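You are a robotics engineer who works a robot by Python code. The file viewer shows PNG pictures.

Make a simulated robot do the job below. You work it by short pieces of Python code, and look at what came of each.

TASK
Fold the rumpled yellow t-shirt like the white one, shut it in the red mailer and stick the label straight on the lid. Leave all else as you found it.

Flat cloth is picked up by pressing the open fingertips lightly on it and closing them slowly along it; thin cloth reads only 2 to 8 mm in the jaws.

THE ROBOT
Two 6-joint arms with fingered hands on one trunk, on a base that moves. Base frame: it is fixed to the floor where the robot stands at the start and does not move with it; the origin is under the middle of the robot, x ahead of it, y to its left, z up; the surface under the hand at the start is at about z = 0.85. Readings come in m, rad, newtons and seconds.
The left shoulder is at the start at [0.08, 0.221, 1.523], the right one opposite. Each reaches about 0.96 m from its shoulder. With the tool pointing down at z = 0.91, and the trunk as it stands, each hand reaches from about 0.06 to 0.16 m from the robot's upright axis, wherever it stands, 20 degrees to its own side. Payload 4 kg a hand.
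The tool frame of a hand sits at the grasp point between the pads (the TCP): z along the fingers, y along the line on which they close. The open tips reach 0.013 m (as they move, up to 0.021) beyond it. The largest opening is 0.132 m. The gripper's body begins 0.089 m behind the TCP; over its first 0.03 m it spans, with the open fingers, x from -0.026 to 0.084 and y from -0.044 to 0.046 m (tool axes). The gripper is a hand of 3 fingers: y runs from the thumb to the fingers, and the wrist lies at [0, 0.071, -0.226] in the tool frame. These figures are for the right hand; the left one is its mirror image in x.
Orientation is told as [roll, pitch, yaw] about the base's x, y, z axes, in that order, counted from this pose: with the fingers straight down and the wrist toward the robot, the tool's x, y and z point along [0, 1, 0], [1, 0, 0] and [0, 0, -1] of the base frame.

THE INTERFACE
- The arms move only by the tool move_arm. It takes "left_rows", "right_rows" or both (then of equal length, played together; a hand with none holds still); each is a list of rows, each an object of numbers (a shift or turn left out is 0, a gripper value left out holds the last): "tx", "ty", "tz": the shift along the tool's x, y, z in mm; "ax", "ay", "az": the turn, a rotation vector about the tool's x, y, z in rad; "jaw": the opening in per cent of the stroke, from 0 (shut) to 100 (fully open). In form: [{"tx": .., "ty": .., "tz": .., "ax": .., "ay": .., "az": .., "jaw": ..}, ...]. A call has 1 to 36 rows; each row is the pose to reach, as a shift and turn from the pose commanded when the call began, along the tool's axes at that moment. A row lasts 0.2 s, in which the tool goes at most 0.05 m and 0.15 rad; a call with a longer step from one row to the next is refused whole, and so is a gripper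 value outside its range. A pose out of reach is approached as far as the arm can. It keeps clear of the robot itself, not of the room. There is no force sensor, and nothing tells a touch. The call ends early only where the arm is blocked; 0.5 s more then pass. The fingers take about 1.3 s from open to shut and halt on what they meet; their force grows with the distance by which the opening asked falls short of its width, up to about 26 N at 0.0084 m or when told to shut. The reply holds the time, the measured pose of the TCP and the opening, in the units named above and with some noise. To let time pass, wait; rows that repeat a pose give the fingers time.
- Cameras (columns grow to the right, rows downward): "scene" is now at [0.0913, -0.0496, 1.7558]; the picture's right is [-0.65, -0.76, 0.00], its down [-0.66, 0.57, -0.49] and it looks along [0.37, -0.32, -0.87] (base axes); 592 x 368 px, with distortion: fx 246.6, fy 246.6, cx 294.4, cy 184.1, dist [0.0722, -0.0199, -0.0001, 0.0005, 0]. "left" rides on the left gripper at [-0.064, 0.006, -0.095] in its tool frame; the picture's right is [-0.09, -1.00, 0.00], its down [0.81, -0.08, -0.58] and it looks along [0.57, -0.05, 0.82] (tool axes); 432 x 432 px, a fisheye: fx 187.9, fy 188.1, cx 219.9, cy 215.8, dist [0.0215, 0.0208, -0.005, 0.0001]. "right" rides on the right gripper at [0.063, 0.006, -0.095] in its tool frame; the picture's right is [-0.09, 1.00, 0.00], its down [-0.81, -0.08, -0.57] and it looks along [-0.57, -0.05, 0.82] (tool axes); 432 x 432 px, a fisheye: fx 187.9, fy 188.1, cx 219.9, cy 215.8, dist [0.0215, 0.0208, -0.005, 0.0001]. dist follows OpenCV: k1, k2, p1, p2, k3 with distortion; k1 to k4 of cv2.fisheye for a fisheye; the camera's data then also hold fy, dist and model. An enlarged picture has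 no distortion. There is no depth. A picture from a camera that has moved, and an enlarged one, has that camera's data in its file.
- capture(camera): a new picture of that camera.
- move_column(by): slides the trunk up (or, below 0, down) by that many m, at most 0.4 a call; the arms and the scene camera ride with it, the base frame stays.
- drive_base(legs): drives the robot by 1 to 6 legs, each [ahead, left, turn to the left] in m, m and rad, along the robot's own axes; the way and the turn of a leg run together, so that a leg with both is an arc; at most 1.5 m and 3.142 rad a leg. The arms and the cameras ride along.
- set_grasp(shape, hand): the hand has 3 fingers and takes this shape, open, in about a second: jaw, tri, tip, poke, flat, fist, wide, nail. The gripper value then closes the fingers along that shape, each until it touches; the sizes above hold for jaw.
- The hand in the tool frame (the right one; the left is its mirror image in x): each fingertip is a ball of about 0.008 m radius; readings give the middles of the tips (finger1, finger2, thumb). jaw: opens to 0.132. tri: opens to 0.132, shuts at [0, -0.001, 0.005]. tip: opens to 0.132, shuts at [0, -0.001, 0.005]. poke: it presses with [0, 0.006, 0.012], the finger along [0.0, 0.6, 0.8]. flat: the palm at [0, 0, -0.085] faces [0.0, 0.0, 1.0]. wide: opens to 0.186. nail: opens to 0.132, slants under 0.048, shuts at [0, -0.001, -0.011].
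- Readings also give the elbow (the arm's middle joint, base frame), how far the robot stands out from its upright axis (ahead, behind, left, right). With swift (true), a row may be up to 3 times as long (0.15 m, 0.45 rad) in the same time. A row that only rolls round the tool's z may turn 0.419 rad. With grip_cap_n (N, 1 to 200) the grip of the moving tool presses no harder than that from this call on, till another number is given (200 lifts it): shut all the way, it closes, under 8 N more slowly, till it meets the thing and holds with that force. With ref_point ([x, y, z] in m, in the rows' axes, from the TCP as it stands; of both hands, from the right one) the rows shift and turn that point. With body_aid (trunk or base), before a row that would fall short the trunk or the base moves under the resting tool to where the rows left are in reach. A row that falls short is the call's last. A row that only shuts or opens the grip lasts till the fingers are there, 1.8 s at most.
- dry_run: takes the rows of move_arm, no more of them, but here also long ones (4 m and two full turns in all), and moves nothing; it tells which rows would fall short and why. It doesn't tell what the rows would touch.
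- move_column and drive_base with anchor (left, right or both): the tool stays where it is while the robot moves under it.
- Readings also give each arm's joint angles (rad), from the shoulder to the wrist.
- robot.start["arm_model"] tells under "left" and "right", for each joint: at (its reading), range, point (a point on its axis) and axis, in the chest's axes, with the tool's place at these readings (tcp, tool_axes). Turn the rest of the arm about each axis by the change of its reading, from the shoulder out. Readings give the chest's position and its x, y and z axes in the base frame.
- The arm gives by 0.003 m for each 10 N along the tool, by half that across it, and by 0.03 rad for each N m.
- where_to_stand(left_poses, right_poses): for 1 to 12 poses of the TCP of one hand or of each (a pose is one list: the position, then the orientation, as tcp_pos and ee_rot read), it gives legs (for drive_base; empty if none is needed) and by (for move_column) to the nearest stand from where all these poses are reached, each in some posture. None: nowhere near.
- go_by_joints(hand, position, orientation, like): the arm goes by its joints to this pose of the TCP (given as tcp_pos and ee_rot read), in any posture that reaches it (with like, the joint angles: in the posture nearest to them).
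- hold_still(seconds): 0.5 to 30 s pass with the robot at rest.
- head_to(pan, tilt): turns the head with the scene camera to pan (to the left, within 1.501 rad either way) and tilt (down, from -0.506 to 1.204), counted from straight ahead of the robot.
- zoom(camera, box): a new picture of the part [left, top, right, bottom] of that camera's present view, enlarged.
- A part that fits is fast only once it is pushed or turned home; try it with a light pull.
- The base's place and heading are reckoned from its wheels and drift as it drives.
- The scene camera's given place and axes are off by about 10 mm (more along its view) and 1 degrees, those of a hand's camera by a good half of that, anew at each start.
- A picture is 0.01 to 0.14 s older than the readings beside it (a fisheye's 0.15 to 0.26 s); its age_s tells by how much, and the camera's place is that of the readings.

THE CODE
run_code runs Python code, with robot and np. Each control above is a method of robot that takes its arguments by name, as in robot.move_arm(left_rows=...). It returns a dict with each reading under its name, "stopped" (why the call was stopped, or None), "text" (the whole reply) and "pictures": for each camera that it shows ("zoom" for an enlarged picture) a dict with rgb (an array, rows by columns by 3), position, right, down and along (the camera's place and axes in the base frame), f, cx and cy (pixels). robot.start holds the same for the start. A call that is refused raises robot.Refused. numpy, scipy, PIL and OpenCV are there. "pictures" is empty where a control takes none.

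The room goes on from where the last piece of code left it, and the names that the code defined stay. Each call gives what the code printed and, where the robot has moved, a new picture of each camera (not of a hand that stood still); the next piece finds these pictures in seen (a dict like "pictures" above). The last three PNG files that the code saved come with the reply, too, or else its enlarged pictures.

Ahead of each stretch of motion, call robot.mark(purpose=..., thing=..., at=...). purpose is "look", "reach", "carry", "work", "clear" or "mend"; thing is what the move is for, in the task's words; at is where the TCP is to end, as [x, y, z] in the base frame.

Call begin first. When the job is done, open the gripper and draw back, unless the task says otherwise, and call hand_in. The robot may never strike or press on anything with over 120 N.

Request:
begin()

```text
The code runs in /workdir/runs/start0.
time: 0.0
left_tcp_pos: [0.6008, 0.2192, 0.897]
left_ee_rot: [0.0, 0.003, 0.0]
left_grip_width: 0.1318
left_shape: jaw
left_fingertips: [[-0.0122, 0.074, 0.0055], [0.0119, 0.0742, 0.0047], [-0.0001, -0.0751, 0.0042]]
left_joint angles: [0.0, 0.707, 0.0, 0.564, 0.0, -1.967, 0.0]
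left_elbow: [0.3552, 0.2211, 1.261]
right_tcp_pos: [0.4363, -0.5446, 0.8978]
right_ee_rot: [0.001, 0.002, 0.001]
right_grip_width: 0.132
right_shape: jaw
right_fingertips: [[0.0119, 0.0737, 0.0053], [-0.0118, 0.0742, 0.0051], [0.0002, -0.0748, 0.0042]]
right_joint angles: [0.653, 0.452, 0.0, 1.004, -0.443, -2.002, -0.726]
right_elbow: [0.2363, -0.3407, 1.2028]
trunk travel left (down, up): [-0.775, 0.065]
robot x, y, heading: [-0.0021, -0.0024, -0.002]
stands out: [0.726, 0.29, 0.291, 0.601]
chest position: [0.0046, -0.0005, 1.5226]
chest axes: [[1.0, 0.0, -0.0031], [0.0, 1.0, 0.0009], [0.0031, -0.0009, 1.0]]
head pan, tilt: [-0.709, 1.052]
at 0 s; pictures: scene, right, left
```

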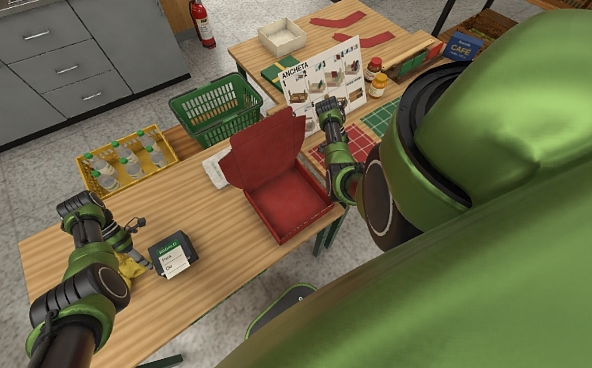

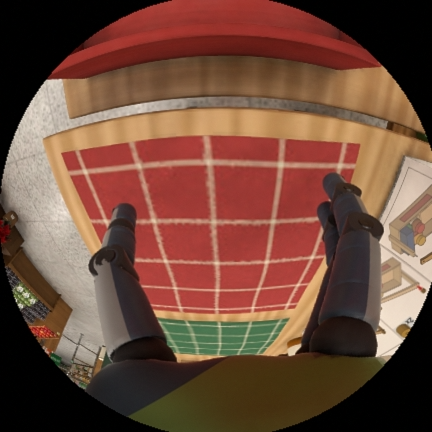

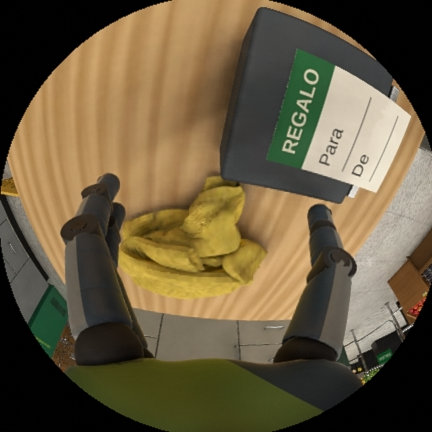

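```python
print(robot.start.keys())
for k,v in robot.start.items():
    if k not in('pictures','text'): print(k,v)
for k,p in robot.start['pictures'].items():
    print(k,{a:b for a,b in p.items() if a!='rgb'})
r=robot.zoom(camera='scene',box=[270,25,380,135])
print({a:b for a,b in r['pictures']['zoom'].items() if a!='rgb'}, r['pictures']['zoom']['rgb'].shape)
r=robot.zoom(camera='scene',box=[190,95,350,255])
r=robot.zoom(camera='scene',box=[100,200,220,300])
```

```text
dict_keys(['stopped', 'text', 'time', 'left_tcp_pos', 'left_ee_rot', 'left_grip_width', 'left_shape', 'left_fingertips', 'left_joint angles', 'left_elbow', 'right_tcp_pos', 'right_ee_rot', 'right_grip_width', 'right_shape', 'right_fingertips', 'right_joint angles', 'right_elbow', 'trunk travel left (down, up)', 'robot x, y, heading', 'stands out', 'chest position', 'chest axes', 'head pan, tilt', 'pictures', 'arm_model'])
stopped None
time 0.0
left_tcp_pos [0.6008, 0.2192, 0.897]
left_ee_rot [0.0, 0.003, 0.0]
left_grip_width 0.1318
left_shape jaw
left_fingertips [[-0.0122, 0.074, 0.0055], [0.0119, 0.0742, 0.0047], [-0.0001, -0.0751, 0.0042]]
left_joint angles [0.0, 0.707, 0.0, 0.564, 0.0, -1.967, 0.0]
left_elbow [0.3552, 0.2211, 1.261]
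right_tcp_pos [0.4363, -0.5446, 0.8978]
right_ee_rot [0.001, 0.002, 0.001]
right_grip_width 0.132
right_shape jaw
right_fingertips [[0.0119, 0.0737, 0.0053], [-0.0118, 0.0742, 0.0051], [0.0002, -0.0748, 0.0042]]
right_joint angles [0.653, 0.452, 0.0, 1.004, -0.443, -2.002, -0.726]
right_elbow [0.2363, -0.3407, 1.2028]
trunk travel left (down, up) [-0.775, 0.065]
robot x, y, heading [-0.0021, -0.0024, -0.002]
stands out [0.726, 0.29, 0.291, 0.601]
chest position [0.0046, -0.0005, 1.5226]
chest axes [[1.0, 0.0, -0.0031], [0.0, 1.0, 0.0009], [0.0031, -0.0009, 1.0]]
head pan, tilt [-0.709, 1.052]
arm_model {'left': {'at': [0.0, 0.70651, 0.0, 0.56374, 0.0, -1.96629, -0.00035], 'range': [[-1.8675, 1.8675], [-1.15192, 2.16421], [0.0, 0.0], [0.03491, 2.56563], [-2.86234, 2.86234], [-2.00713, 2.00713], [-3.00197, 3.00197]], 'point': [[0.075, 0.2222, 0.1038], [0.0753, 0.2221, 0.0002], [0.1486, 0.2221, -0.0852], [0.3484, 0.2219, -0.2596], [0.4419, 0.2219, -0.328], [0.6643, 0.2218, -0.3961], [0.6196, 0.2218, -0.45]], 'axis': [[-0.0031, 0.0009, 1.0], [0.0, -1.0, 0.0009], [0.0, 0.0, 0.0], [0.0, -1.0, 0.0009], [-0.9561, 0.0002, 0.2932], [0.0, -1.0, 0.0008], [0.6389, 0.0006, 0.7693]], 'slides': [False, False, False, False, False, False, False], 'tcp': [0.5947, 0.2216, -0.6221], 'tool_axes': [[0.0003, 1.0, -0.0011], [1.0, -0.0003, 0.0051], [0.0051, -0.0011, -1.0]]}, 'right': {'at': [0.65258, 0.45221, 0.0, 1.00374, -0.44296, -2.00224, -0.72623], 'range': [[-1.8675, 1.8675], [-1.15192, 2.16421], [0.0, 0.0], [0.03491, 2.56563], [-2.86234, 2.86234], [-2.00713, 2.00713], [-3.00197, 3.00197]], 'point': [[0.075, -0.2194, 0.1042], [0.0753, -0.2195, 0.0006], [0.1147, -0.2495, -0.1005], [0.2336, -0.34, -0.3196], [0.3167, -0.4035, -0.3695], [0.5003, -0.5438, -0.3954], [0.4556, -0.5438, -0.4493]], 'axis':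 [[0.0031, -0.0009, -1.0], [-0.6073, -0.7945, -0.0012], [0.0, 0.0, 0.0], [-0.6073, -0.7945, -0.0012], [0.7896, -0.6034, -0.1116], [-0.511, -0.7472, 0.4249], [-0.6388, -0.0006, -0.7693]], 'slides': [False, False, False, False, False, False, False], 'tcp': [0.4308, -0.544, -0.6214], 'tool_axes': [[0.0001, 1.0, -0.0009], [1.0, -0.0001, 0.0052], [0.0052, -0.0009, -1.0]]}}
scene {'position': array([ 0.0913, -0.0496,  1.7558]), 'right': array([-0.6509, -0.7592,  0.0013]), 'down': array([-0.6609,  0.5658, -0.4931]), 'along': array([ 0.3736, -0.3218, -0.87  ]), 'f': 246.6, 'cx': 294.4, 'cy': 184.1, 'fy': 246.6, 'dist': array([ 0.0722, -0.0199, -0.0001,  0.0005,  0.    ]), 'model': 'radial', 'age_s': 0.042}
right {'position': array([ 0.4412, -0.4828,  0.9945]), 'right': array([ 9.957e-01, -9.300e-02,  5.000e-04]), 'down': array([-0.0763, -0.8142,  0.5756]), 'along': array([-0.0532, -0.5731, -0.8178]), 'f': 187.9, 'cx': 219.9, 'cy': 215.8, 'fy': 188.1, 'dist': array([ 0.0215,  0.0208, -0.005 ,  0.0001]), 'model': 'fisheye', 'age_s': 0.179}
left {'position': array([0.6063, 0.1591, 0.9923]), 'right': array([-0.9958, -0.0916,  0.001 ]), 'down': array([-0.0743,  0.8142,  0.5758]), 'along': array([-0.0535,  0.5733, -0.8176]), 'f': 187.9, 'cx': 219.9, 'cy': 215.8, 'fy': 188.1, 'dist': array([ 0.0215,  0.0208, -0.005 ,  0.0001]), 'model': 'fisheye', 'age_s': 0.169}
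{'position': array([ 0.0913, -0.0496,  1.7558]), 'right': array([-0.6509, -0.7592,  0.0013]), 'down': array([-0.6609,  0.5658, -0.4931]), 'along': array([ 0.3736, -0.3218, -0.87  ]), 'f': 864.1, 'cx': 190.3, 'cy': 543.2, 'age_s': 0.042} (373, 592, 3)
at 0 s; pictures: 002_zoom.png, 003_zoom.png, 004_zoom.png
```

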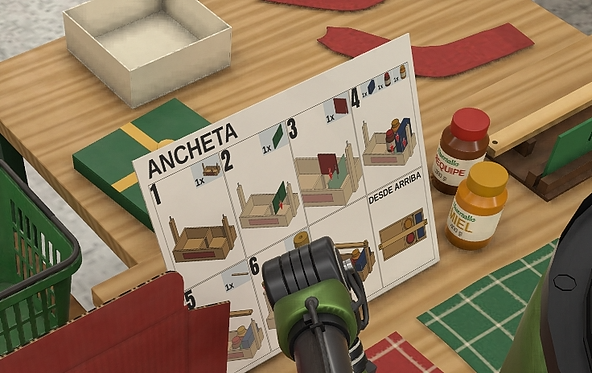

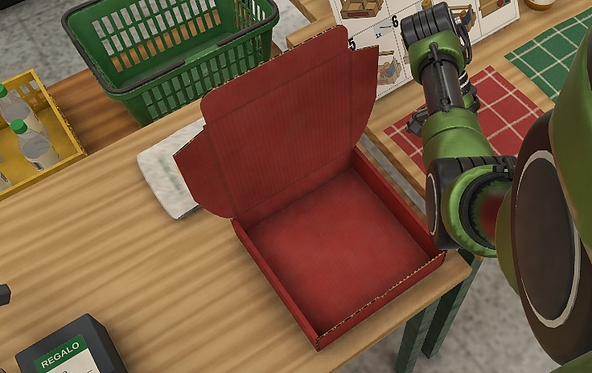

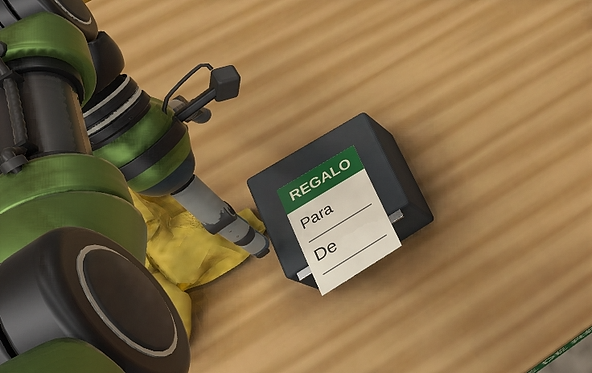

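```python
import cv2, pickle
from PIL import Image, ImageDraw
from scipy.spatial.transform import Rotation as Rot
np.set_printoptions(precision=4,suppress=True)
def Kof(p): return np.array([[p['f'],0,p['cx']],[0,p.get('fy',p['f']),p['cy']],[0,0,1.]])
def Rof(p): return np.array([p['right'],p['down'],p['along']])
def ray(p,uv):
    uv=np.array(uv,float).reshape(-1,1,2)
    m=p.get('model')
    if m=='fisheye':
        x=(uv[:,0,0]-p['cx'])/p['f']; y=(uv[:,0,1]-p['cy'])/p['fy']
        td=np.hypot(x,y); t=td.copy(); k=p['dist']
        for i in range(30):
            t=td/(1+k[0]*t**2+k[1]*t**4+k[2]*t**6+k[3]*t**8)
        s=np.sin(t)/np.maximum(td,1e-9)
        d=np.stack([x*s,y*s,np.cos(t)],1)
    elif m=='radial':
        n=cv2.undistortPoints(uv,Kof(p),np.array(p['dist']))[:,0]
        d=np.c_[n,np.ones(len(n))]
    else:
        d=np.stack([(uv[:,0,0]-p['cx'])/p['f'],(uv[:,0,1]-p['cy'])/p['f'],np.ones(len(uv))],1)
    d=d@Rof(p); return d/np.linalg.norm(d,axis=1,keepdims=True)
def onz(p,uv,z):
    d=ray(p,uv); o=np.array(p['position']); t=(z-o[2])/d[:,2]
    r=o+d*t[:,None]; return r
def proj(p,P):
    P=np.array(P,float).reshape(-1,3); c=(P-p['position'])@Rof(p).T
    m=p.get('model')
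    if m=='fisheye':
        r=np.hypot(c[:,0],c[:,1]); t=np.arctan2(r,c[:,2]); k=p['dist']
        td=t*(1+k[0]*t**2+k[1]*t**4+k[2]*t**6+k[3]*t**8); s=td/np.maximum(r,1e-9)
        o=np.stack([c[:,0]*s*p['f']+p['cx'],c[:,1]*s*p['fy']+p['cy']],1); o[t>1.4]=-1e4
        return o
    zz=np.maximum(c[:,2],1e-3)
    x=c[:,0]/zz;y=c[:,1]/zz
    if m=='radial':
        k=p['dist']; r2=x*x+y*y; s=1+k[0]*r2+k[1]*r2**2+k[4]*r2**3
        xd=x*s+2*k[2]*x*y+k[3]*(r2+2*x*x); yd=y*s+k[2]*(r2+2*y*y)+2*k[3]*x*y
        o=np.stack([xd*p['f']+p['cx'],yd*p['fy']+p['cy']],1); o[r2>2.6]=-1e4; return o
    return np.stack([x*p['f']+p['cx'],y*p['f']+p['cy']],1)
def tri(obs):
    A=np.zeros((3,3));b=np.zeros(3);L=[]
    for p,uv in obs:
        d=ray(p,uv)[0];M=np.eye(3)-np.outer(d,d);A+=M;b+=M@p['position'];L.append((M,np.array(p['position'])))
    X=np.linalg.solve(A,b); return X,[float(np.linalg.norm(M@(X-o))) for M,o in L]
def ortho(p,xr,yr,z,s=1500,grid=0.05,name='o.png',marks=None):
    # up = +x, left = +y
    H=int((xr[1]-xr[0])*s);W=int((yr[1]-yr[0])*s)
    X=xr[1]-np.arange(H)/s;Y=yr[1]-np.arange(W)/s
    XX,YY=np.meshgrid(X,Y,indexing='ij')
    uv=proj(p,np.stack([XX.ravel(),YY.ravel(),np.full(XX.size,z)],1)).astype(np.float32).reshape(H,W,2)
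    im=cv2.remap(np.ascontiguousarray(p['rgb']),uv[...,0],uv[...,1],cv2.INTER_CUBIC)
    raw=im.copy()
    if grid:
        ov=im.copy()
        for x in np.arange(np.ceil(xr[0]/grid)*grid,xr[1],grid):
            v=int(round((xr[1]-x)*s));cv2.line(ov,(0,v),(W,v),(0,255,255),1)
        for y in np.arange(np.ceil(yr[0]/grid)*grid,yr[1],grid):
            u=int(round((yr[1]-y)*s));cv2.line(ov,(u,0),(u,H),(0,255,255),1)
        im=cv2.addWeighted(ov,0.35,im,0.65,0)
        for x in np.arange(np.ceil(xr[0]/grid)*grid,xr[1],grid):
            v=int(round((xr[1]-x)*s));cv2.putText(im,'%.2f'%x,(2,v-2),0,0.4,(0,0,255),1,cv2.LINE_AA)
        for y in np.arange(np.ceil(yr[0]/grid)*grid,yr[1],grid):
            u=int(round((yr[1]-y)*s));cv2.putText(im,'%.2f'%y,(u+2,12),0,0.4,(0,0,255),1,cv2.LINE_AA)
    for m in (marks or []):
        cv2.circle(im,(int((yr[1]-m[1])*s),int((xr[1]-m[0])*s)),4,(255,0,255),1,cv2.LINE_AA)
    if name: Image.fromarray(im).save(name)
    return raw
S0=robot.start['pictures']
robot.mark(purpose='look',thing='work table',at=[0.6,0.22,0.897])
r=robot.head_to(pan=0.0,tilt=1.0)
print(r['text'])
```

```text
time: 1.5
left_tcp_pos: [0.6005, 0.2189, 0.8968]
left_ee_rot: [0.001, 0.003, 0.0]
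left_grip_width: 0.1318
left_shape: jaw
left_fingertips: [[-0.0122, 0.074, 0.0055], [0.0119, 0.0742, 0.0047], [-0.0001, -0.0751, 0.0042]]
left_joint angles: [0.0, 0.707, 0.0, 0.562, 0.0, -1.965, 0.0]
left_elbow: [0.3552, 0.2211, 1.261]
right_tcp_pos: [0.4366, -0.5449, 0.8976]
right_ee_rot: [0.002, 0.002, 0.001]
right_grip_width: 0.132
right_shape: jaw
right_fingertips: [[0.0119, 0.0737, 0.0053], [-0.0118, 0.0742, 0.0051], [0.0002, -0.0748, 0.0042]]
right_joint angles: [0.653, 0.456, 0.0, 0.998, -0.443, -2.002, -0.726]
right_elbow: [0.2401, -0.343, 1.2035]
trunk travel left (down, up): [-0.775, 0.065]
robot x, y, heading: [-0.0021, -0.0024, -0.002]
stands out: [0.726, 0.29, 0.291, 0.602]
chest position: [0.0046, -0.0005, 1.5226]
chest axes: [[1.0, 0.0, -0.0031], [0.0, 1.0, 0.0009], [0.0031, -0.0009, 1.0]]
head pan, tilt: [0.0, 1.0]
at 1 s; pictures: scene
```

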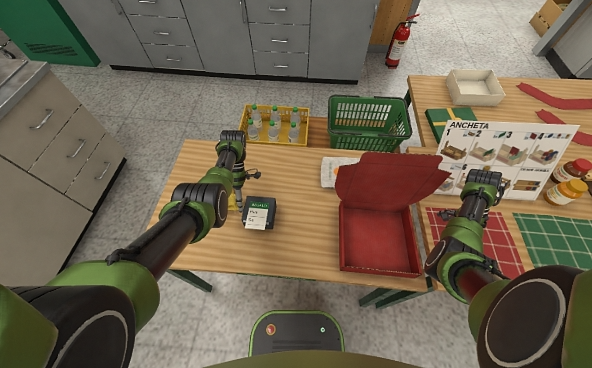

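```python
S1=dict(seen)
p=S1['scene'];print({a:b for a,b in p.items() if a!='rgb'})
Za=robot.zoom(camera='scene',box=[310,140,410,202])['pictures']['zoom']
Zb=robot.zoom(camera='scene',box=[300,140,460,290])['pictures']['zoom']
Zc=robot.zoom(camera='scene',box=[205,180,305,242])['pictures']['zoom']
```

```text
{'position': array([ 0.1132, -0.0015,  1.7597]), 'right': array([ 0.0005, -1.    , -0.0009]), 'down': array([-0.8429,  0.    , -0.5381]), 'along': array([ 0.5381,  0.001 , -0.8429]), 'f': 246.6, 'cx': 294.4, 'cy': 184.1, 'fy': 246.6, 'dist': array([ 0.0722, -0.0199, -0.0001,  0.0005,  0.    ]), 'model': 'radial', 'age_s': 0.041}
at 1 s; pictures: 007_zoom.png, 008_zoom.png, 009_zoom.png
```

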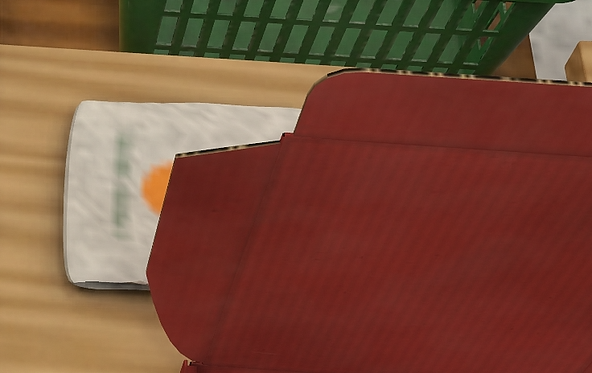

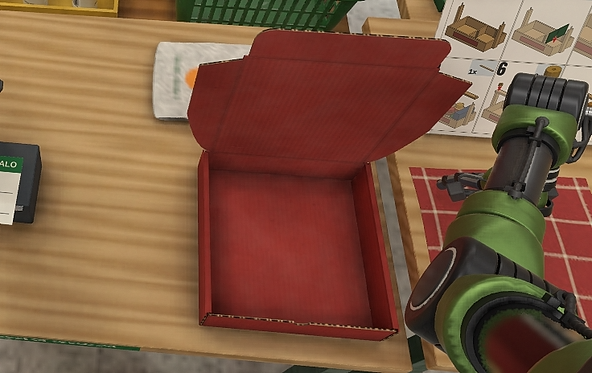

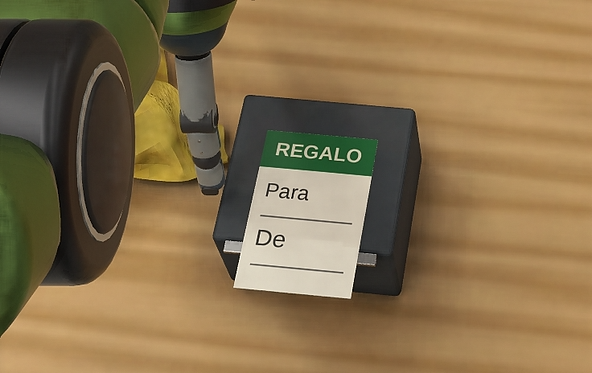

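```python
Zl=robot.zoom(camera='left',box=[200,0,432,232])['pictures']['zoom']
Zl2=robot.zoom(camera='left',box=[100,150,290,320])['pictures']['zoom']
Zr=robot.zoom(camera='right',box=[30,10,400,160])['pictures']['zoom']
for z in (Zl,Zl2,Zr): print({a:b for a,b in z.items() if a!='rgb'},z['rgb'].shape)
```

```text
{'position': array([0.6061, 0.1588, 0.9921]), 'right': array([-0.9958, -0.0916,  0.0021]), 'down': array([-0.0736,  0.8137,  0.5766]), 'along': array([-0.0544,  0.574 , -0.8171]), 'f': 185.8, 'cx': 33.4, 'cy': 398.2, 'age_s': 0.167} (432, 432, 3)
{'position': array([0.6061, 0.1588, 0.9921]), 'right': array([-0.9958, -0.0916,  0.0021]), 'down': array([-0.0736,  0.8137,  0.5766]), 'along': array([-0.0544,  0.574 , -0.8171]), 'f': 345.0, 'cx': 282.5, 'cy': 165.2, 'age_s': 0.167} (432, 432, 3)
{'position': array([ 0.4416, -0.4831,  0.9943]), 'right': array([ 0.9957, -0.0931, -0.0006]), 'down': array([-0.0757, -0.8147,  0.5749]), 'along': array([-0.054 , -0.5724, -0.8182]), 'f': 100.7, 'cx': 215.8, 'cy': 215.8, 'age_s': 0.178} (432, 432, 3)
at 1 s; pictures: 010_zoom.png, 011_zoom.png, 012_zoom.png
```

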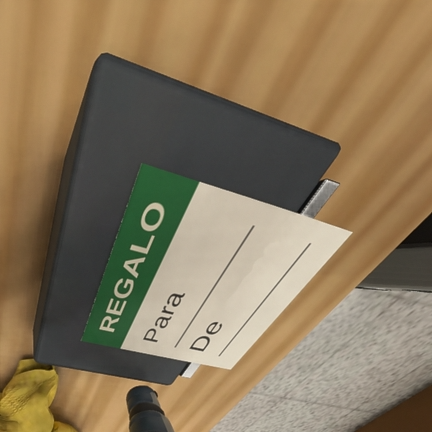

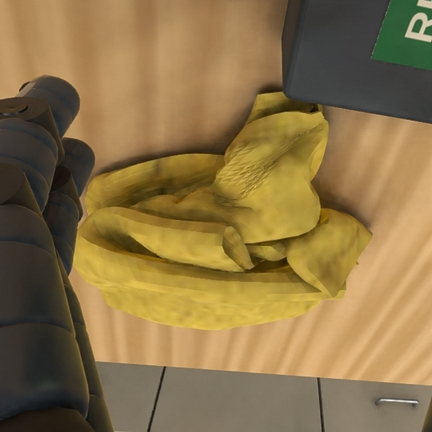

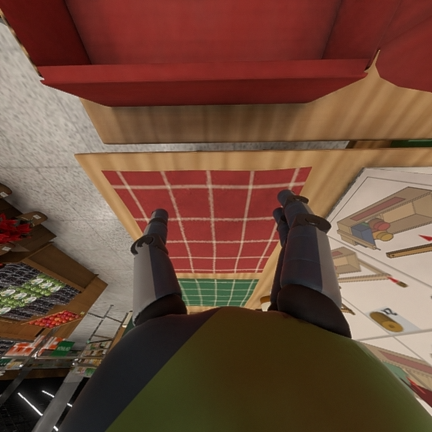

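```python
for n,a,b in [('TL',(267,130),(81,341)),('TR',(378,139),(141,163)),('BR',(351,298),(352,232)),('BL',(234,288),(229,370)),('dTL',(246,96),(35,358)),('dTR',(414,109),(103,53))]:
    print(n,tri([(Zc,a),(Zl,b)]))
print('table corner',tri([(S1['scene'],(432,291)),(Zr,(103,143))]))
print('box near right top',tri([(Zb,(397,331)),(Zr,(40,80))]))
print('box near right bot',tri([(Zb,(382,341)),(Zr,(105,106))]))
print('box far right top',tri([(Zb,(370,163)),(Zr,(367,70))]))
ortho(S1['scene'],(0.25,1.0),(-0.7,0.6),0.85,s=1000,name='o.png');
```

```text
TL (array([0.5804, 0.1788, 0.9038]), [0.006408987248143024, 0.006408987248142985])
TR (array([0.5745, 0.1119, 0.8865]), [0.013006249136578987, 0.013006249136578944])
BR (array([0.4678, 0.1225, 0.8815]), [0.010756381917577657, 0.010756381917577634])
BL (array([0.477 , 0.1935, 0.8842]), [0.007147415939611517, 0.0071474159396115065])
dTL (array([0.6014, 0.1898, 0.9118]), [0.0027637653166371185, 0.002763765316637033])
dTR (array([0.5971, 0.0882, 0.8796]), [0.014379804271882048, 0.01437980427188226])
table corner (array([ 0.2774, -0.4709,  0.818 ]), [0.006409683191864127, 0.006409683191864175])
box near right top (array([ 0.3159, -0.4302,  0.8746]), [0.0015896450111101237, 0.0015896450111099988])
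box near right bot (array([ 0.3142, -0.4313,  0.8199]), [0.0018630640000420902, 0.0018630640000419012])
box far right top (array([ 0.5692, -0.4505,  0.8716]), [0.009805954240698486, 0.009805954240698453])
at 1 s; pictures: o.png
```

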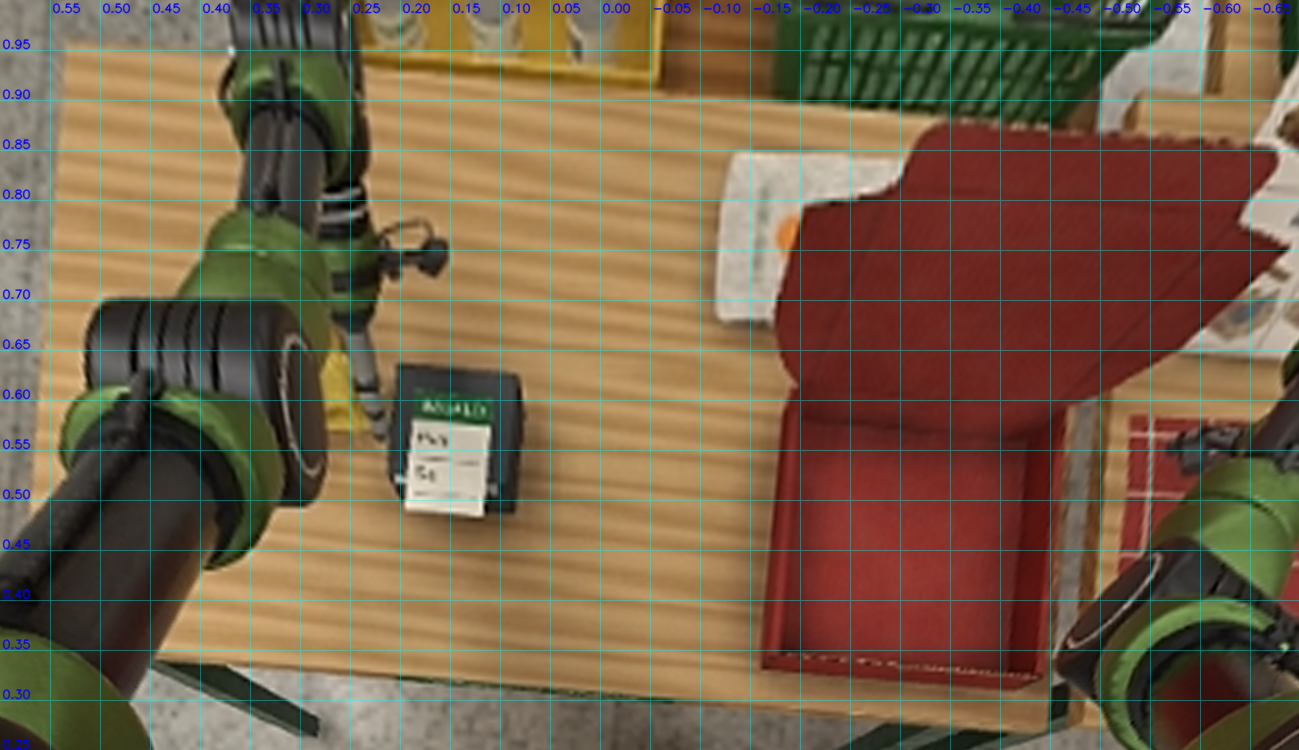

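```python
from scipy.optimize import least_squares
from scipy.spatial.transform import Slerp
AM=robot.start['arm_model']
R0=np.array([[0,1,0],[1,0,0],[0,0,-1.]]).T
def RM(rpy): return Rot.from_euler('xyz',rpy).as_matrix()@R0
def RPY(R): return Rot.from_matrix(R@R0.T).as_euler('xyz')
ST=dict(r)  # last readings
def fk(h,q,st=None,full=False):
    st=st or ST; m=AM[h]; R=np.eye(3); t=np.zeros(3); pts=[]
    for i in range(7):
        a=np.array(m['axis'][i]); p=np.array(m['point'][i]); pts.append(R@p+t)
        if np.linalg.norm(a)<0.5: continue
        Ri=cv2.Rodrigues(a/np.linalg.norm(a)*(q[i]-m['at'][i]))[0]
        t=t+R@(p-Ri@p); R=R@Ri
    C=np.array(st['chest axes']).T; c=np.array(st['chest position'])
    P=C@(R@np.array(m['tcp'])+t)+c; RR=C@R@np.array(m['tool_axes']).T
    if full: return P,RR,np.array([C@x+c for x in pts])
    return P,RR
IDX=[0,1,3,4,5,6]
def ik(h,P,R,q0,st=None):
    rg=np.array(AM[h]['range'])[IDX]
    def f(x):
        q=np.zeros(7);q[IDX]=x;p,r_=fk(h,q,st)
        return np.r_[p-P,0.2*cv2.Rodrigues(r_@R.T)[0].ravel()]
    x0=np.clip(np.array(q0)[IDX],rg[:,0]+1e-4,rg[:,1]-1e-4)
    s=least_squares(f,x0,bounds=(rg[:,0],rg[:,1]),max_nfev=40,xtol=1e-5,ftol=1e-6)
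    q=np.zeros(7);q[IDX]=s.x;return q,float(np.linalg.norm(s.fun))
import time
for h in('left','right'):
    P,R,pts=fk(h,ST[h+'_joint angles'],full=True);print(P,RPY(R));print(pts)
t=time.time()
for h,P in(('left',[0.6,0.3,0.83]),('left',[0.45,0.3,0.83]),('left',[0.8,0.3,0.83]),('right',[0.6,0.0,0.83]),('right',[0.72,-0.25,1.2])):
    print(h,P)
    for sg in (1,-1):
        q=ST[h+'_joint angles']
        for yw in np.arange(0,3.2,0.39):
            q,e=ik(h,np.array(P),RM([0,0,sg*yw]),q); print('  %.2f'%(sg*yw),q.round(2),'%.3f'%e)
print(time.time()-t)
```

```text
[0.5973 0.2217 0.8986] [ 0.    -0.002 -0.   ]
[[0.0799 0.2216 1.6264]
 [0.0799 0.2216 1.5228]
 [0.153  0.2217 1.4372]
 [0.3523 0.2216 1.2623]
 [0.4455 0.2217 1.1934]
 [0.6676 0.2217 1.1244]
 [0.6228 0.2217 1.0706]]
[ 0.4339 -0.5445  0.8996] [ 0.0009 -0.0007 -0.0006]
[[ 0.0799 -0.22    1.6264]
 [ 0.0799 -0.22    1.5228]
 [ 0.1193 -0.2502  1.4217]
 [ 0.2381 -0.341   1.2027]
 [ 0.321  -0.4044  1.1523]
 [ 0.5044 -0.5448  1.1253]
 [ 0.4594 -0.5447  1.0716]]
left [0.6, 0.3, 0.83]
  0.00 [ 0.13  0.79  0.    0.21 -0.08 -1.61 -0.11] 0.025
  0.39 [ 0.18  0.79  0.    0.21  0.14 -1.6   0.17] 0.024
  0.78 [ 0.22  0.79  0.    0.21  0.35 -1.55  0.45] 0.019
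  1.17 [ 0.25  0.78  0.    0.21  0.54 -1.44  0.72] 0.009
  1.56 [ 0.28  0.84  0.    0.03  0.72 -1.22  0.91] 0.002
  1.95 [ 0.29  0.83  0.    0.03  0.85 -1.05  1.15] 0.017
  2.34 [ 0.28  0.82  0.    0.03  0.93 -0.84  1.42] 0.033
  2.73 [ 0.25  0.81  0.    0.03  0.89 -0.59  1.79] 0.047
  3.12 [ 0.18  0.81  0.    0.03  0.46 -0.35  2.55] 0.055
  -0.00 [ 0.13  0.79  0.    0.21 -0.08 -1.61 -0.11] 0.025
  -0.39 [ 0.09  0.79  0.    0.21 -0.3  -1.56 -0.39] 0.020
  -0.78 [ 0.05  0.78  0.    0.21 -0.5  -1.47 -0.66] 0.012
  -1.17 [ 0.02  0.82  0.    0.1  -0.67 -1.29 -0.88] 0.000
  -1.56 [ 0.01  0.83  0.    0.03 -0.82 -1.1  -1.09] 0.014
  -1.95 [ 0.01  0.82  0.    0.03 -0.92 -0.9  -1.35] 0.029
  -2.34 [ 0.04  0.81  0.    0.03 -0.92 -0.66 -1.69] 0.044
  -2.73 [ 0.1   0.81  0.    0.03 -0.63 -0.4  -2.3 ] 0.054
  -3.12 [ 0.11  0.8   0.    0.03 -0.21 -0.29 -3.  ] 0.060
left [0.45, 0.3, 0.83]
  0.00 [ 0.18  0.22  0.    1.12 -0.13 -2.01 -0.19] 0.008
  0.39 [ 0.24  0.22  0.    1.12  0.11 -2.01  0.17] 0.008
  0.78 [ 0.3   0.2   0.    1.16  0.33 -1.98  0.52] 0.000
  1.17 [ 0.35  0.15  0.    1.23  0.51 -1.86  0.85] 0.000
  1.56 [ 0.38  0.08  0.    1.31  0.64 -1.68  1.16] 0.000
  1.95 [ 0.4   0.01  0.    1.4   0.7  -1.46  1.45] 0.000
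  2.34 [ 0.38 -0.06  0.    1.48  0.69 -1.2   1.77] 0.000
  2.73 [ 0.34 -0.12  0.    1.54  0.57 -0.95  2.17] 0.000
  3.12 [ 0.26 -0.16  0.    1.57  0.26 -0.75  2.73] 0.000
  -0.00 [ 0.18  0.22  0.    1.12 -0.13 -2.01 -0.19] 0.008
  -0.39 [ 0.12  0.2   0.    1.17 -0.35 -1.97 -0.54] 0.000
  -0.78 [ 0.07  0.15  0.    1.23 -0.52 -1.85 -0.87] 0.000
  -1.17 [ 0.03  0.08  0.    1.32 -0.65 -1.67 -1.18] 0.000
  -1.56 [ 0.02  0.    0.    1.41 -0.71 -1.44 -1.47] 0.000
  -1.95 [ 0.04 -0.07  0.    1.48 -0.69 -1.19 -1.8 ] 0.000
  -2.34 [ 0.09 -0.13  0.    1.54 -0.55 -0.93 -2.2 ] 0.000
  -2.73 [ 0.16 -0.16  0.    1.57 -0.24 -0.74 -2.77] 0.000
  -3.12 [ 0.09 -0.18  0.    1.57 -0.2  -0.68 -3.  ] 0.039
left [0.8, 0.3, 0.83]
  0.00 [ 0.1   0.88  0.    0.21 -0.06 -1.33 -0.08] 0.140
  0.39 [ 0.13  0.88  0.    0.21  0.17 -1.32  0.2 ] 0.139
  0.78 [ 0.15  0.87  0.    0.21  0.39 -1.25  0.46] 0.133
  1.17 [ 0.17  0.86  0.    0.21  0.59 -1.14  0.72] 0.124
  1.56 [ 0.18  0.85  0.    0.21  0.76 -0.99  0.95] 0.111
  1.95 [ 0.18  0.84  0.    0.21  0.89 -0.8   1.19] 0.098
  2.34 [ 0.17  0.82  0.    0.21  0.98 -0.6   1.45] 0.085
  2.73 [ 0.15  0.81  0.    0.21  0.95 -0.38  1.79] 0.076
  3.12 [ 0.12  0.81  0.    0.21  0.45 -0.18  2.6 ] 0.071
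  -0.00 [ 0.1   0.88  0.    0.21 -0.06 -1.33 -0.08] 0.140
  -0.39 [ 0.07  0.88  0.    0.21 -0.29 -1.29 -0.35] 0.136
  -0.78 [ 0.05  0.87  0.    0.21 -0.5  -1.19 -0.6 ] 0.128
  -1.17 [ 0.04  0.86  0.    0.21 -0.69 -1.06 -0.85] 0.117
  -1.56 [ 0.04  0.84  0.    0.21 -0.84 -0.89 -1.09] 0.104
  -1.95 [ 0.04  0.83  0.    0.21 -0.95 -0.69 -1.33] 0.091
  -2.34 [ 0.06  0.82  0.    0.21 -0.98 -0.47 -1.62] 0.079
  -2.73 [ 0.08  0.81  0.    0.21 -0.79 -0.26 -2.12] 0.072
  -3.12 [ 0.09  0.82  0.    0.19 -0.19 -0.14 -3.  ] 0.072
right [0.6, 0.0, 0.83]
  0.00 [-0.36  0.81  0.    0.21  0.23 -1.53  0.29] 0.043
  0.39 [-0.4   0.82  0.    0.21  0.01 -1.56  0.01] 0.046
  0.78 [-0.44  0.81  0.    0.21 -0.22 -1.53 -0.27] 0.044
  1.17 [-0.48  0.8   0.    0.21 -0.42 -1.46 -0.55] 0.037
  1.56 [-0.5   0.79  0.    0.21 -0.6  -1.34 -0.81] 0.026
  1.95 [-0.52  0.78  0.    0.21 -0.75 -1.18 -1.06] 0.012
  2.34 [-0.52  0.84  0.    0.03 -0.9  -0.92 -1.23] 0.001
  2.73 [-0.51  0.83  0.    0.03 -0.96 -0.7  -1.52] 0.016
  3.12 [-0.47  0.83  0.    0.03 -0.85 -0.44 -1.95] 0.027
  -0.00 [-0.36  0.81  0.    0.21  0.23 -1.53  0.29] 0.043
  -0.39 [-0.32  0.8   0.    0.21  0.43 -1.45  0.56] 0.036
  -0.78 [-0.3   0.79  0.    0.21  0.61 -1.33  0.82] 0.025
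  -1.17 [-0.28  0.78  0.    0.21  0.76 -1.17  1.07] 0.011
  -1.56 [-0.28  0.84  0.    0.03  0.91 -0.91  1.25] 0.002
  -1.95 [-0.3   0.83  0.    0.03  0.96 -0.68  1.53] 0.017
  -2.34 [-0.34  0.83  0.    0.03  0.83 -0.43  1.99] 0.028
  -2.73 [-0.39  0.82  0.    0.03  0.13 -0.25  3.  ] 0.033
  -3.12 [-0.32  0.8   0.    0.03  0.37 -0.18  3.  ] 0.062
right [0.72, -0.25, 1.2]
  0.00 [ 0.04  1.4   0.    0.03 -0.03 -2.01 -0.05] 0.042
  0.39 [ 0.01  1.4   0.    0.03 -0.29 -2.01 -0.48] 0.029
  0.78 [-0.03  1.41  0.    0.03 -0.5  -2.   -0.83] 0.014
  1.17 [-0.05  1.41  0.    0.03 -0.64 -1.85 -1.17] 0.028
  1.56 [-0.06  1.41  0.    0.03 -0.7  -1.68 -1.5 ] 0.045
  1.95 [-0.06  1.41  0.    0.03 -0.68 -1.49 -1.83] 0.062
  2.34 [-0.04  1.41  0.    0.03 -0.55 -1.31 -2.2 ] 0.078
  2.73 [-0.    1.42  0.    0.03 -0.31 -1.16 -2.65] 0.089
  3.12 [ 0.01  1.42  0.    0.03 -0.12 -1.11 -3.  ] 0.096
  -0.00 [ 0.04  1.4   0.    0.03 -0.03 -2.01 -0.05] 0.042
  -0.39 [ 0.07  1.4   0.    0.03  0.23 -2.01  0.39] 0.034
  -0.78 [ 0.11  1.41  0.    0.03  0.45 -2.01  0.76] 0.013
  -1.17 [ 0.14  1.41  0.    0.03  0.61 -1.89  1.1 ] 0.024
  -1.56 [ 0.16  1.41  0.    0.03  0.69 -1.72  1.42] 0.040
  -1.95 [ 0.16  1.41  0.    0.03  0.69 -1.53  1.74] 0.058
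  -2.34 [ 0.14  1.41  0.    0.03  0.59 -1.35  2.1 ] 0.074
  -2.73 [ 0.11  1.42  0.    0.03  0.38 -1.19  2.54] 0.087
  -3.12 [ 0.07  1.42  0.    0.03  0.1  -1.12  3.  ] 0.093
2.408721685409546
at 1 s; pictures: none, as the robot has not moved
```

```python
Zh=robot.zoom(camera='left',box=[110,165,275,310])['pictures']['zoom']
Image.fromarray(Zh['rgb']).resize((1000,1000),Image.LANCZOS).save('h.png')
def stz(dz,dx=0,dy=0):
    s=dict(ST);s['chest position']=np.array(ST['chest position'])+[dx,dy,dz];return s
for dz in(-0.1,-0.2,-0.3):
  for yw in (0,0.8,1.57,2.3,-0.8,-1.57,-2.3):
    out=''
    for z in (0.83,1.0,1.2):
        s=''
        for x in np.arange(0.3,0.95,0.05):
            q0=[0,0.3,0,1.2,0.5*np.sign(yw),-1.6,yw*0.8]
            q,e=ik('left',np.array([x,0.25,z]),RM([0,0,yw]),q0,stz(dz)); s+='#' if e<0.002 else '.'
        out+='  z%.2f '%z+s
    print('dz',dz,'yaw %5.2f'%yw,out)
```

```text
dz -0.1 yaw  0.00   z0.83 .............  z1.00 ........#....  z1.20 .............
dz -0.1 yaw  0.80   z0.83 ......#......  z1.00 .............  z1.20 .............
dz -0.1 yaw  1.57   z0.83 ########.....  z1.00 .......###...  z1.20 .............
dz -0.1 yaw  2.30   z0.83 #########....  z1.00 .##########..  z1.20 .......####..
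dz -0.1 yaw -0.80   z0.83 ......##.....  z1.00 .............  z1.20 .............
dz -0.1 yaw -1.57   z0.83 #########....  z1.00 ......####...  z1.20 .........##..
dz -0.1 yaw -2.30   z0.83 ##########...  z1.00 .##########..  z1.20 .......#####.
dz -0.2 yaw  0.00   z0.83 .............  z1.00 .............  z1.20 .............
dz -0.2 yaw  0.80   z0.83 .............  z1.00 .............  z1.20 .............
dz -0.2 yaw  1.57   z0.83 ....#####....  z1.00 .........#...  z1.20 .............
dz -0.2 yaw  2.30   z0.83 ##########...  z1.00 ....#######..  z1.20 ........###..
dz -0.2 yaw -0.80   z0.83 ........#....  z1.00 .............  z1.20 .............
dz -0.2 yaw -1.57   z0.83 ##########...  z1.00 ........##...  z1.20 .............
dz -0.2 yaw -2.30   z0.83 ##########...  z1.00 ...########..  z1.20 ........###..
dz -0.3 yaw  0.00   z0.83 .............  z1.00 .............  z1.20 .............
dz -0.3 yaw  0.80   z0.83 .............  z1.00 .............  z1.20 .............
dz -0.3 yaw  1.57   z0.83 .......###...  z1.00 .............  z1.20 .............
dz -0.3 yaw  2.30   z0.83 .##########..  z1.00 .......####..  z1.20 .........##..
dz -0.3 yaw -0.80   z0.83 .............  z1.00 .............  z1.20 .............
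dz -0.3 yaw -1.57   z0.83 .......###...  z1.00 .........##..  z1.20 .............
dz -0.3 yaw -2.30   z0.83 .##########..  z1.00 .......#####.  z1.20 .........##..
at 1 s; pictures: h.png
```

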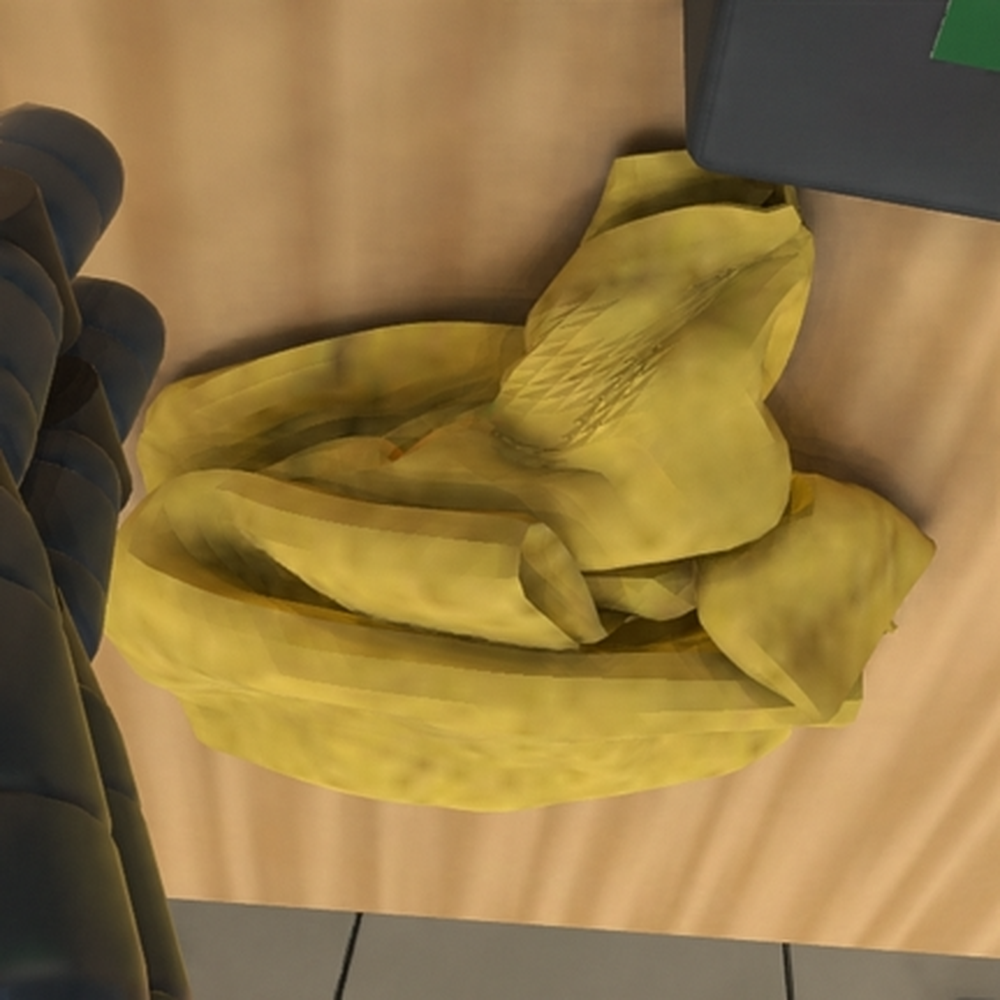

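```python
p=S1['scene']
print('leg feet',onz(p,[(208,290),(362,303),(378,306)],0.0))
print('base front',onz(p,[(295,311),(250,330),(343,330)],0.25))
print('cabinet',onz(p,[(128,160),(50,290)],0.0))
print('table',onz(p,[(184,139),(150,225),(168,268),(432,291),(408,150)],0.822))
print('sleeves',onz(Zh,np.array([(615,158),(795,205),(930,545),(835,722),(110,600),(500,810),(150,410)])*0.432,0.83))
CMD={h:(np.array(ST[h+'_tcp_pos']),RM(ST[h+'_ee_rot'])) for h in('left','right')}
JAW={'left':100.,'right':100.}
def upd(r,sync=False):
    global ST
    ST=dict(r)
    if sync:
        for h in CMD: CMD[h]=(np.array(ST[h+'_tcp_pos']),RM(ST[h+'_ee_rot']))
def show(r=None):
    r=r or ST
    print('t %.1f stopped'%r['time'],r['stopped'],'base',r['robot x, y, heading'],'chest z',r['chest position'][2])
    for h in('left','right'): print(' ',h,r[h+'_tcp_pos'],r[h+'_ee_rot'],'w',r[h+'_grip_width'],'q',r[h+'_joint angles'])
def W(P,rot=None,jaw=None):
    if rot is not None:
        rot=np.array(rot,float); rot=RM(rot) if rot.shape==(3,) else rot
    return (None if P is None else np.array(P,float),rot,jaw)
def dense(h,wps,start=None,smooth=0.35):
    P,R=start or CMD[h]; j=JAW[h]; K=[(P,R,j)]
    for w in wps:
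        P=P if w[0] is None else w[0]; R=R if w[1] is None else w[1]; j=j if w[2] is None else w[2]; K.append((P,R,j))
    return K
def plan(left=None,right=None,v=0.04,w=0.12,n=None,blend=0.3,ease=True):
    """waypoints of both hands are passed together (equal count); corners are rounded"""
    hs={h:dense(h,x) for h,x in(('left',left),('right',right)) if x}
    m=len(next(iter(hs.values())))-1
    assert all(len(k)==m+1 for k in hs.values())
    vs=np.broadcast_to(v,(m,))
    T=np.array([max(max(np.linalg.norm(K[i+1][0]-K[i][0])/vs[i],Rot.from_matrix(K[i+1][1]@K[i][1].T).magnitude()/w,1e-3) for K in hs.values()) for i in range(m)])
    tk=np.r_[0,np.cumsum(T)]; tot=tk[-1]
    ramp=min(2.0,tot) if ease else 0
    N=n or max(1,int(np.ceil(tot+ramp)))
    tt=np.linspace(0,1,1001); a=max(ramp/(tot+ramp),1e-6)
    vel=np.minimum(1,np.minimum(tt,1-tt)/a+1e-6); s=np.cumsum(vel); s=(s-s[0])/(s[-1]-s[0])*tot
    ts=np.interp(np.arange(1,N+1)/N,tt,s)
    out={}
    for h,K in hs.items():
        Ps=np.array([k[0] for k in K]); sl=Slerp(tk,Rot.from_matrix([k[1] for k in K])); Js=[k[2] for k in K]; L=[]
        for t in ts:
            d=min(blend*np.median(T),2.0,t,tot-t) if m>1 else 0
            tq=np.clip(t+np.linspace(-d,d,7),0,tot)
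            Pp=np.stack([np.interp(tq,tk,Ps[:,c]) for c in range(3)],1).mean(0)
            L.append((Pp,sl(tq).mean().as_matrix(),float(np.interp(t,tk,Js))))
        out[h]=L
    return out
def torows(h,L):
    P0,Rc=CMD[h]; rows=[]
    for P,R,j in L:
        t=Rc.T@(P-P0)*1000; a=Rot.from_matrix(Rc.T@R).as_rotvec()
        rows.append(dict(tx=float(t[0]),ty=float(t[1]),tz=float(t[2]),ax=float(a[0]),ay=float(a[1]),az=float(a[2]),jaw=float(np.clip(j,0,100))))
    return rows
def check(pl,st=None,q0=None,verbose=True):
    res={}
    for h,L in pl.items():
        q=(q0 or {}).get(h,ST[h+'_joint angles']);es=[];Q=[]
        for P,R,j in L:
            q,e=ik(h,P,R,q,st);es.append(e);Q.append(q)
        Q=np.array(Q);res[h]=Q
        if verbose: print(h,'rows',len(L),'max err %.4f at %d'%(max(es),int(np.argmax(es))),'qmin',Q.min(0).round(2),'qmax',Q.max(0).round(2))
    return res
def dry(pl):
    d=robot.dry_run(**{h+'_rows':torows(h,L[:36]) for h,L in pl.items()}); print(d['text']); return d
def run(pl,**kw):
    N=len(next(iter(pl.values())))
    for i in range(0,N,36):
        r=robot.move_arm(**{h+'_rows':torows(h,L[i:i+36]) for h,L in pl.items()},**kw)
        upd(r)
        for h,L in pl.items():
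            e=L[i:i+36][-1]; CMD[h]=(e[0],e[1]); JAW[h]=e[2]
        if r['stopped']:
            print(r['text']); 
            for h in pl: CMD[h]=(np.array(ST[h+'_tcp_pos']),RM(ST[h+'_ee_rot']))
            break
    show(r); return r
pl=plan(left=[W([0.6,0.23,0.95],[0,-0.25,0]),W([0.56,0.27,1.01],[0.1,-0.35,1.0]),W([0.52,0.28,1.05],[0,-0.15,2.0])],
        right=[W([0.44,-0.54,0.96],[0,-0.3,0]),W([0.42,-0.46,1.03],[-0.1,-0.45,-1.1]),W([0.42,-0.36,1.06],[0,0,-2.2])])
check(pl);dry(pl);
```

```text
leg feet [[ 0.4139  0.5661  0.    ]
 [ 0.3372 -0.4306  0.    ]
 [ 0.3218 -0.5283  0.    ]]
base front [[ 0.2643 -0.0032  0.25  ]
 [ 0.1795  0.2302  0.25  ]
 [ 0.1802 -0.2517  0.25  ]]
cabinet [[ 1.4876  1.4622  0.    ]
 [ 0.4344  1.5612 -0.    ]]
table [[ 0.9807  0.5547  0.822 ]
 [ 0.5177  0.5773  0.822 ]
 [ 0.3496  0.4596  0.822 ]
 [ 0.2741 -0.4752  0.822 ]
 [ 0.9084 -0.5524  0.822 ]]
sleeves [[0.6121 0.2306 0.83  ]
 [0.5781 0.2369 0.83  ]
 [0.5315 0.3235 0.83  ]
 [0.5413 0.3964 0.83  ]
 [0.7332 0.3615 0.83  ]
 [0.6371 0.4511 0.83  ]
 [0.7091 0.2978 0.83  ]]
left rows 24 max err 0.0315 at 8 qmin [-0.    0.2   0.    0.62 -0.   -2.01 -0.  ] qmax [ 0.21  0.68  0.    1.84  0.56 -1.86  2.  ]
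right rows 24 max err 0.0449 at 13 qmin [ 0.51 -0.03  0.    1.04 -0.43 -2.01 -0.78] qmax [ 0.71  0.44  0.    2.08  0.76 -1.93  1.95]
left hand would fall short: row 2, 3, 4, 5, 6, 7, 8, 9, 10, 11, 12, 13, 14, 15, 16, 17, 18, 19, 20, 21, 22, 23, 24 (row 2: joint 5 at its end (1 is at the shoulder); short by 0.014 m and 0.052 rad; another posture of the arm reaches the last pose; with body_aid the robot looks for a place from which the rows are in reach)
right hand would fall short: row 2, 3, 4, 5, 6, 7, 8, 9, 10, 11, 12, 13, 14, 15, 16, 17, 18, 19, 20, 21, 22, 23, 24 (row 2: joint 5 at its end (1 is at the shoulder); short by 0.016 m and 0.07 rad; another posture of the arm reaches the last pose; with body_aid the robot looks for a place from which the rows are in reach)
left fingertips at the last pose, as now bent (base frame): [[0.498, 0.354, 1.057], [0.476, 0.344, 1.057], [0.548, 0.215, 1.036]]
right fingertips at the last pose, as now bent (base frame): [[0.385, -0.426, 1.056], [0.365, -0.412, 1.056], [0.463, -0.299, 1.057]]
at 1 s; pictures: scene
```

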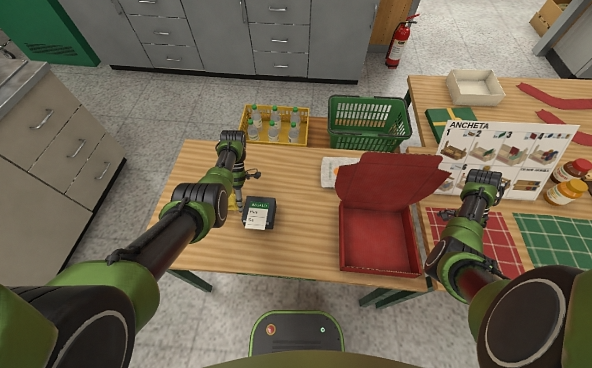

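```python
def jplan1(h,wps,st=None,margin=0.02,seeds=None):
    """dense joint-space path through waypoints -> list of (P,R,jaw)"""
    K=dense(h,wps); q=np.array(ST[h+'_joint angles']); Q=[q]
    for i,(P,R,j) in enumerate(K[1:]):
        q,e=ik(h,P,R,q if not seeds or seeds[i] is None else seeds[i],st); Q.append(q)
        if e>0.002: print('  waypoint',h,i,'err %.3f'%e,q.round(2))
    off=[]
    for k,q in zip(K,Q):
        p,r_=fk(h,q,st); off.append((k[0]-p,Rot.from_matrix(k[1]@r_.T).as_rotvec()))
    out=[]
    for i in range(len(Q)-1):
        for s in np.linspace(0,1,7)[1:]:
            p,r_=fk(h,Q[i]*(1-s)+Q[i+1]*s,st)
            out.append((p+off[i][0]*(1-s)+off[i+1][0]*s,Rot.from_rotvec(off[i][1]*(1-s)+off[i+1][1]*s).as_matrix()@r_,K[i][2]*(1-s)+K[i+1][2]*s))
    return out
def pr(pl,step=2):
    for h,L in pl.items():
        print(h,len(L))
        for x in L[::step]+[L[-1]]: print('   ',x[0].round(3),RPY(x[1]).round(2),round(x[2]))
pl=plan(left=jplan1('left',[W([0.63,0.225,0.96],[0,-0.36,0.1]),W([0.53,0.28,1.05],[0,0,2.1])]),
        right=jplan1('right',[W([0.45,-0.54,0.97],[0,-0.45,-0.1]),W([0.42,-0.36,1.06],[0,0,-2.3])]),blend=1.0)
pr(pl);check(pl);d=robot.dry_run(**{h+'_rows':torows(h,L[:36]) for h,L in pl.items()}); print(d['text'])
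```

```text
left 26
    [0.604 0.219 0.899] [ 0.   -0.02  0.01] 100
    [0.62  0.222 0.924] [ 0.01 -0.18  0.05] 100
    [0.629 0.229 0.951] [ 0.   -0.32  0.14] 100
    [0.63  0.242 0.968] [-0.02 -0.4   0.31] 100
    [0.629 0.257 0.976] [-0.05 -0.42  0.53] 100
    [0.623 0.271 0.984] [-0.09 -0.43  0.75] 100
    [0.615 0.283 0.992] [-0.12 -0.41  0.97] 100
    [0.603 0.291 1.   ] [-0.15 -0.37  1.18] 100
    [0.59  0.296 1.009] [-0.17 -0.31  1.38] 100
    [0.576 0.298 1.017] [-0.16 -0.24  1.58] 100
    [0.56  0.295 1.027] [-0.13 -0.16  1.76] 100
    [0.545 0.289 1.038] [-0.07 -0.08  1.93] 100
    [0.532 0.281 1.049] [-0.01 -0.01  2.08] 100
    [0.53 0.28 1.05] [ 0.  -0.   2.1] 100
right 26
    [ 0.438 -0.545  0.9  ] [ 0.   -0.03 -0.01] 100
    [ 0.445 -0.544  0.929] [-0.   -0.22 -0.06] 100
    [ 0.453 -0.542  0.96 ] [-0.   -0.41 -0.15] 100
    [ 0.462 -0.541  0.981] [ 0.01 -0.52 -0.33] 100
    [ 0.47  -0.54   0.992] [ 0.04 -0.58 -0.58] 100
    [ 0.473 -0.535  1.002] [ 0.11 -0.6  -0.84] 100
    [ 0.472 -0.526  1.011] [ 0.19 -0.59 -1.11] 100
    [ 0.468 -0.512  1.019] [ 0.25 -0.53 -1.36] 100
    [ 0.461 -0.492  1.026] [ 0.28 -0.44 -1.59] 100
    [ 0.452 -0.466  1.032] [ 0.27 -0.33 -1.79] 100
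    [ 0.442 -0.435  1.04 ] [ 0.22 -0.21 -1.97] 100
    [ 0.431 -0.399  1.049] [ 0.12 -0.1  -2.14] 100
    [ 0.421 -0.365  1.059] [ 0.02 -0.01 -2.28] 100
    [ 0.42 -0.36  1.06] [ 0.   0.  -2.3] 100
left rows 26 max err 0.0001 at 3 qmin [-0.    0.19  0.    0.54  0.   -2.01  0.01] qmax [ 0.28  0.72  0.    1.83  0.69 -1.76  2.05]
right rows 26 max err 0.0000 at 1 qmin [ 0.58 -0.01  0.    1.01 -0.42 -2.   -0.72] qmax [ 0.74  0.45  0.    2.1   0.73 -1.88  2.03]
every row is in reach
left fingertips at the last pose, as now bent (base frame): [[0.5, 0.352, 1.046], [0.48, 0.34, 1.046], [0.565, 0.217, 1.048]]
right fingertips at the last pose, as now bent (base frame): [[0.378, -0.423, 1.056], [0.36, -0.407, 1.056], [0.469, -0.304, 1.057]]
at 1 s; pictures: scene
```

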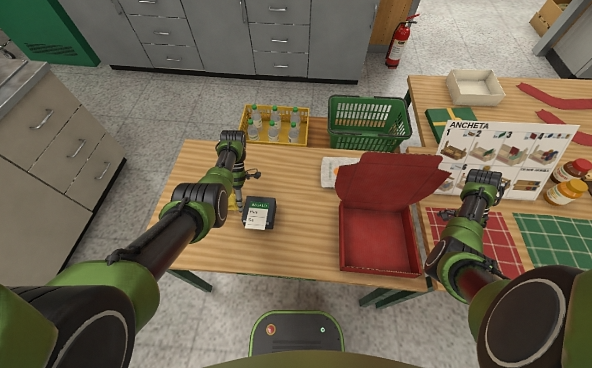

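```python
robot.mark(purpose='reach',thing='yellow t-shirt',at=[0.53,0.28,1.05])
r=run(pl)
```

```text
t 7.9 stopped None base [-0.0021, -0.0024, -0.002] chest z 1.5223
  left [0.5282, 0.2823, 1.0519] [-0.005, -0.004, 2.1] w 0.1318 q [0.29, 0.176, 0.0, 1.855, 0.689, -1.772, 2.042]
  right [0.4192, -0.36, 1.0612] [-0.003, -0.001, -2.302] w 0.132 q [0.581, -0.014, 0.0, 2.114, 0.73, -1.88, 2.03]
at 8 s; pictures: scene, right, left
```

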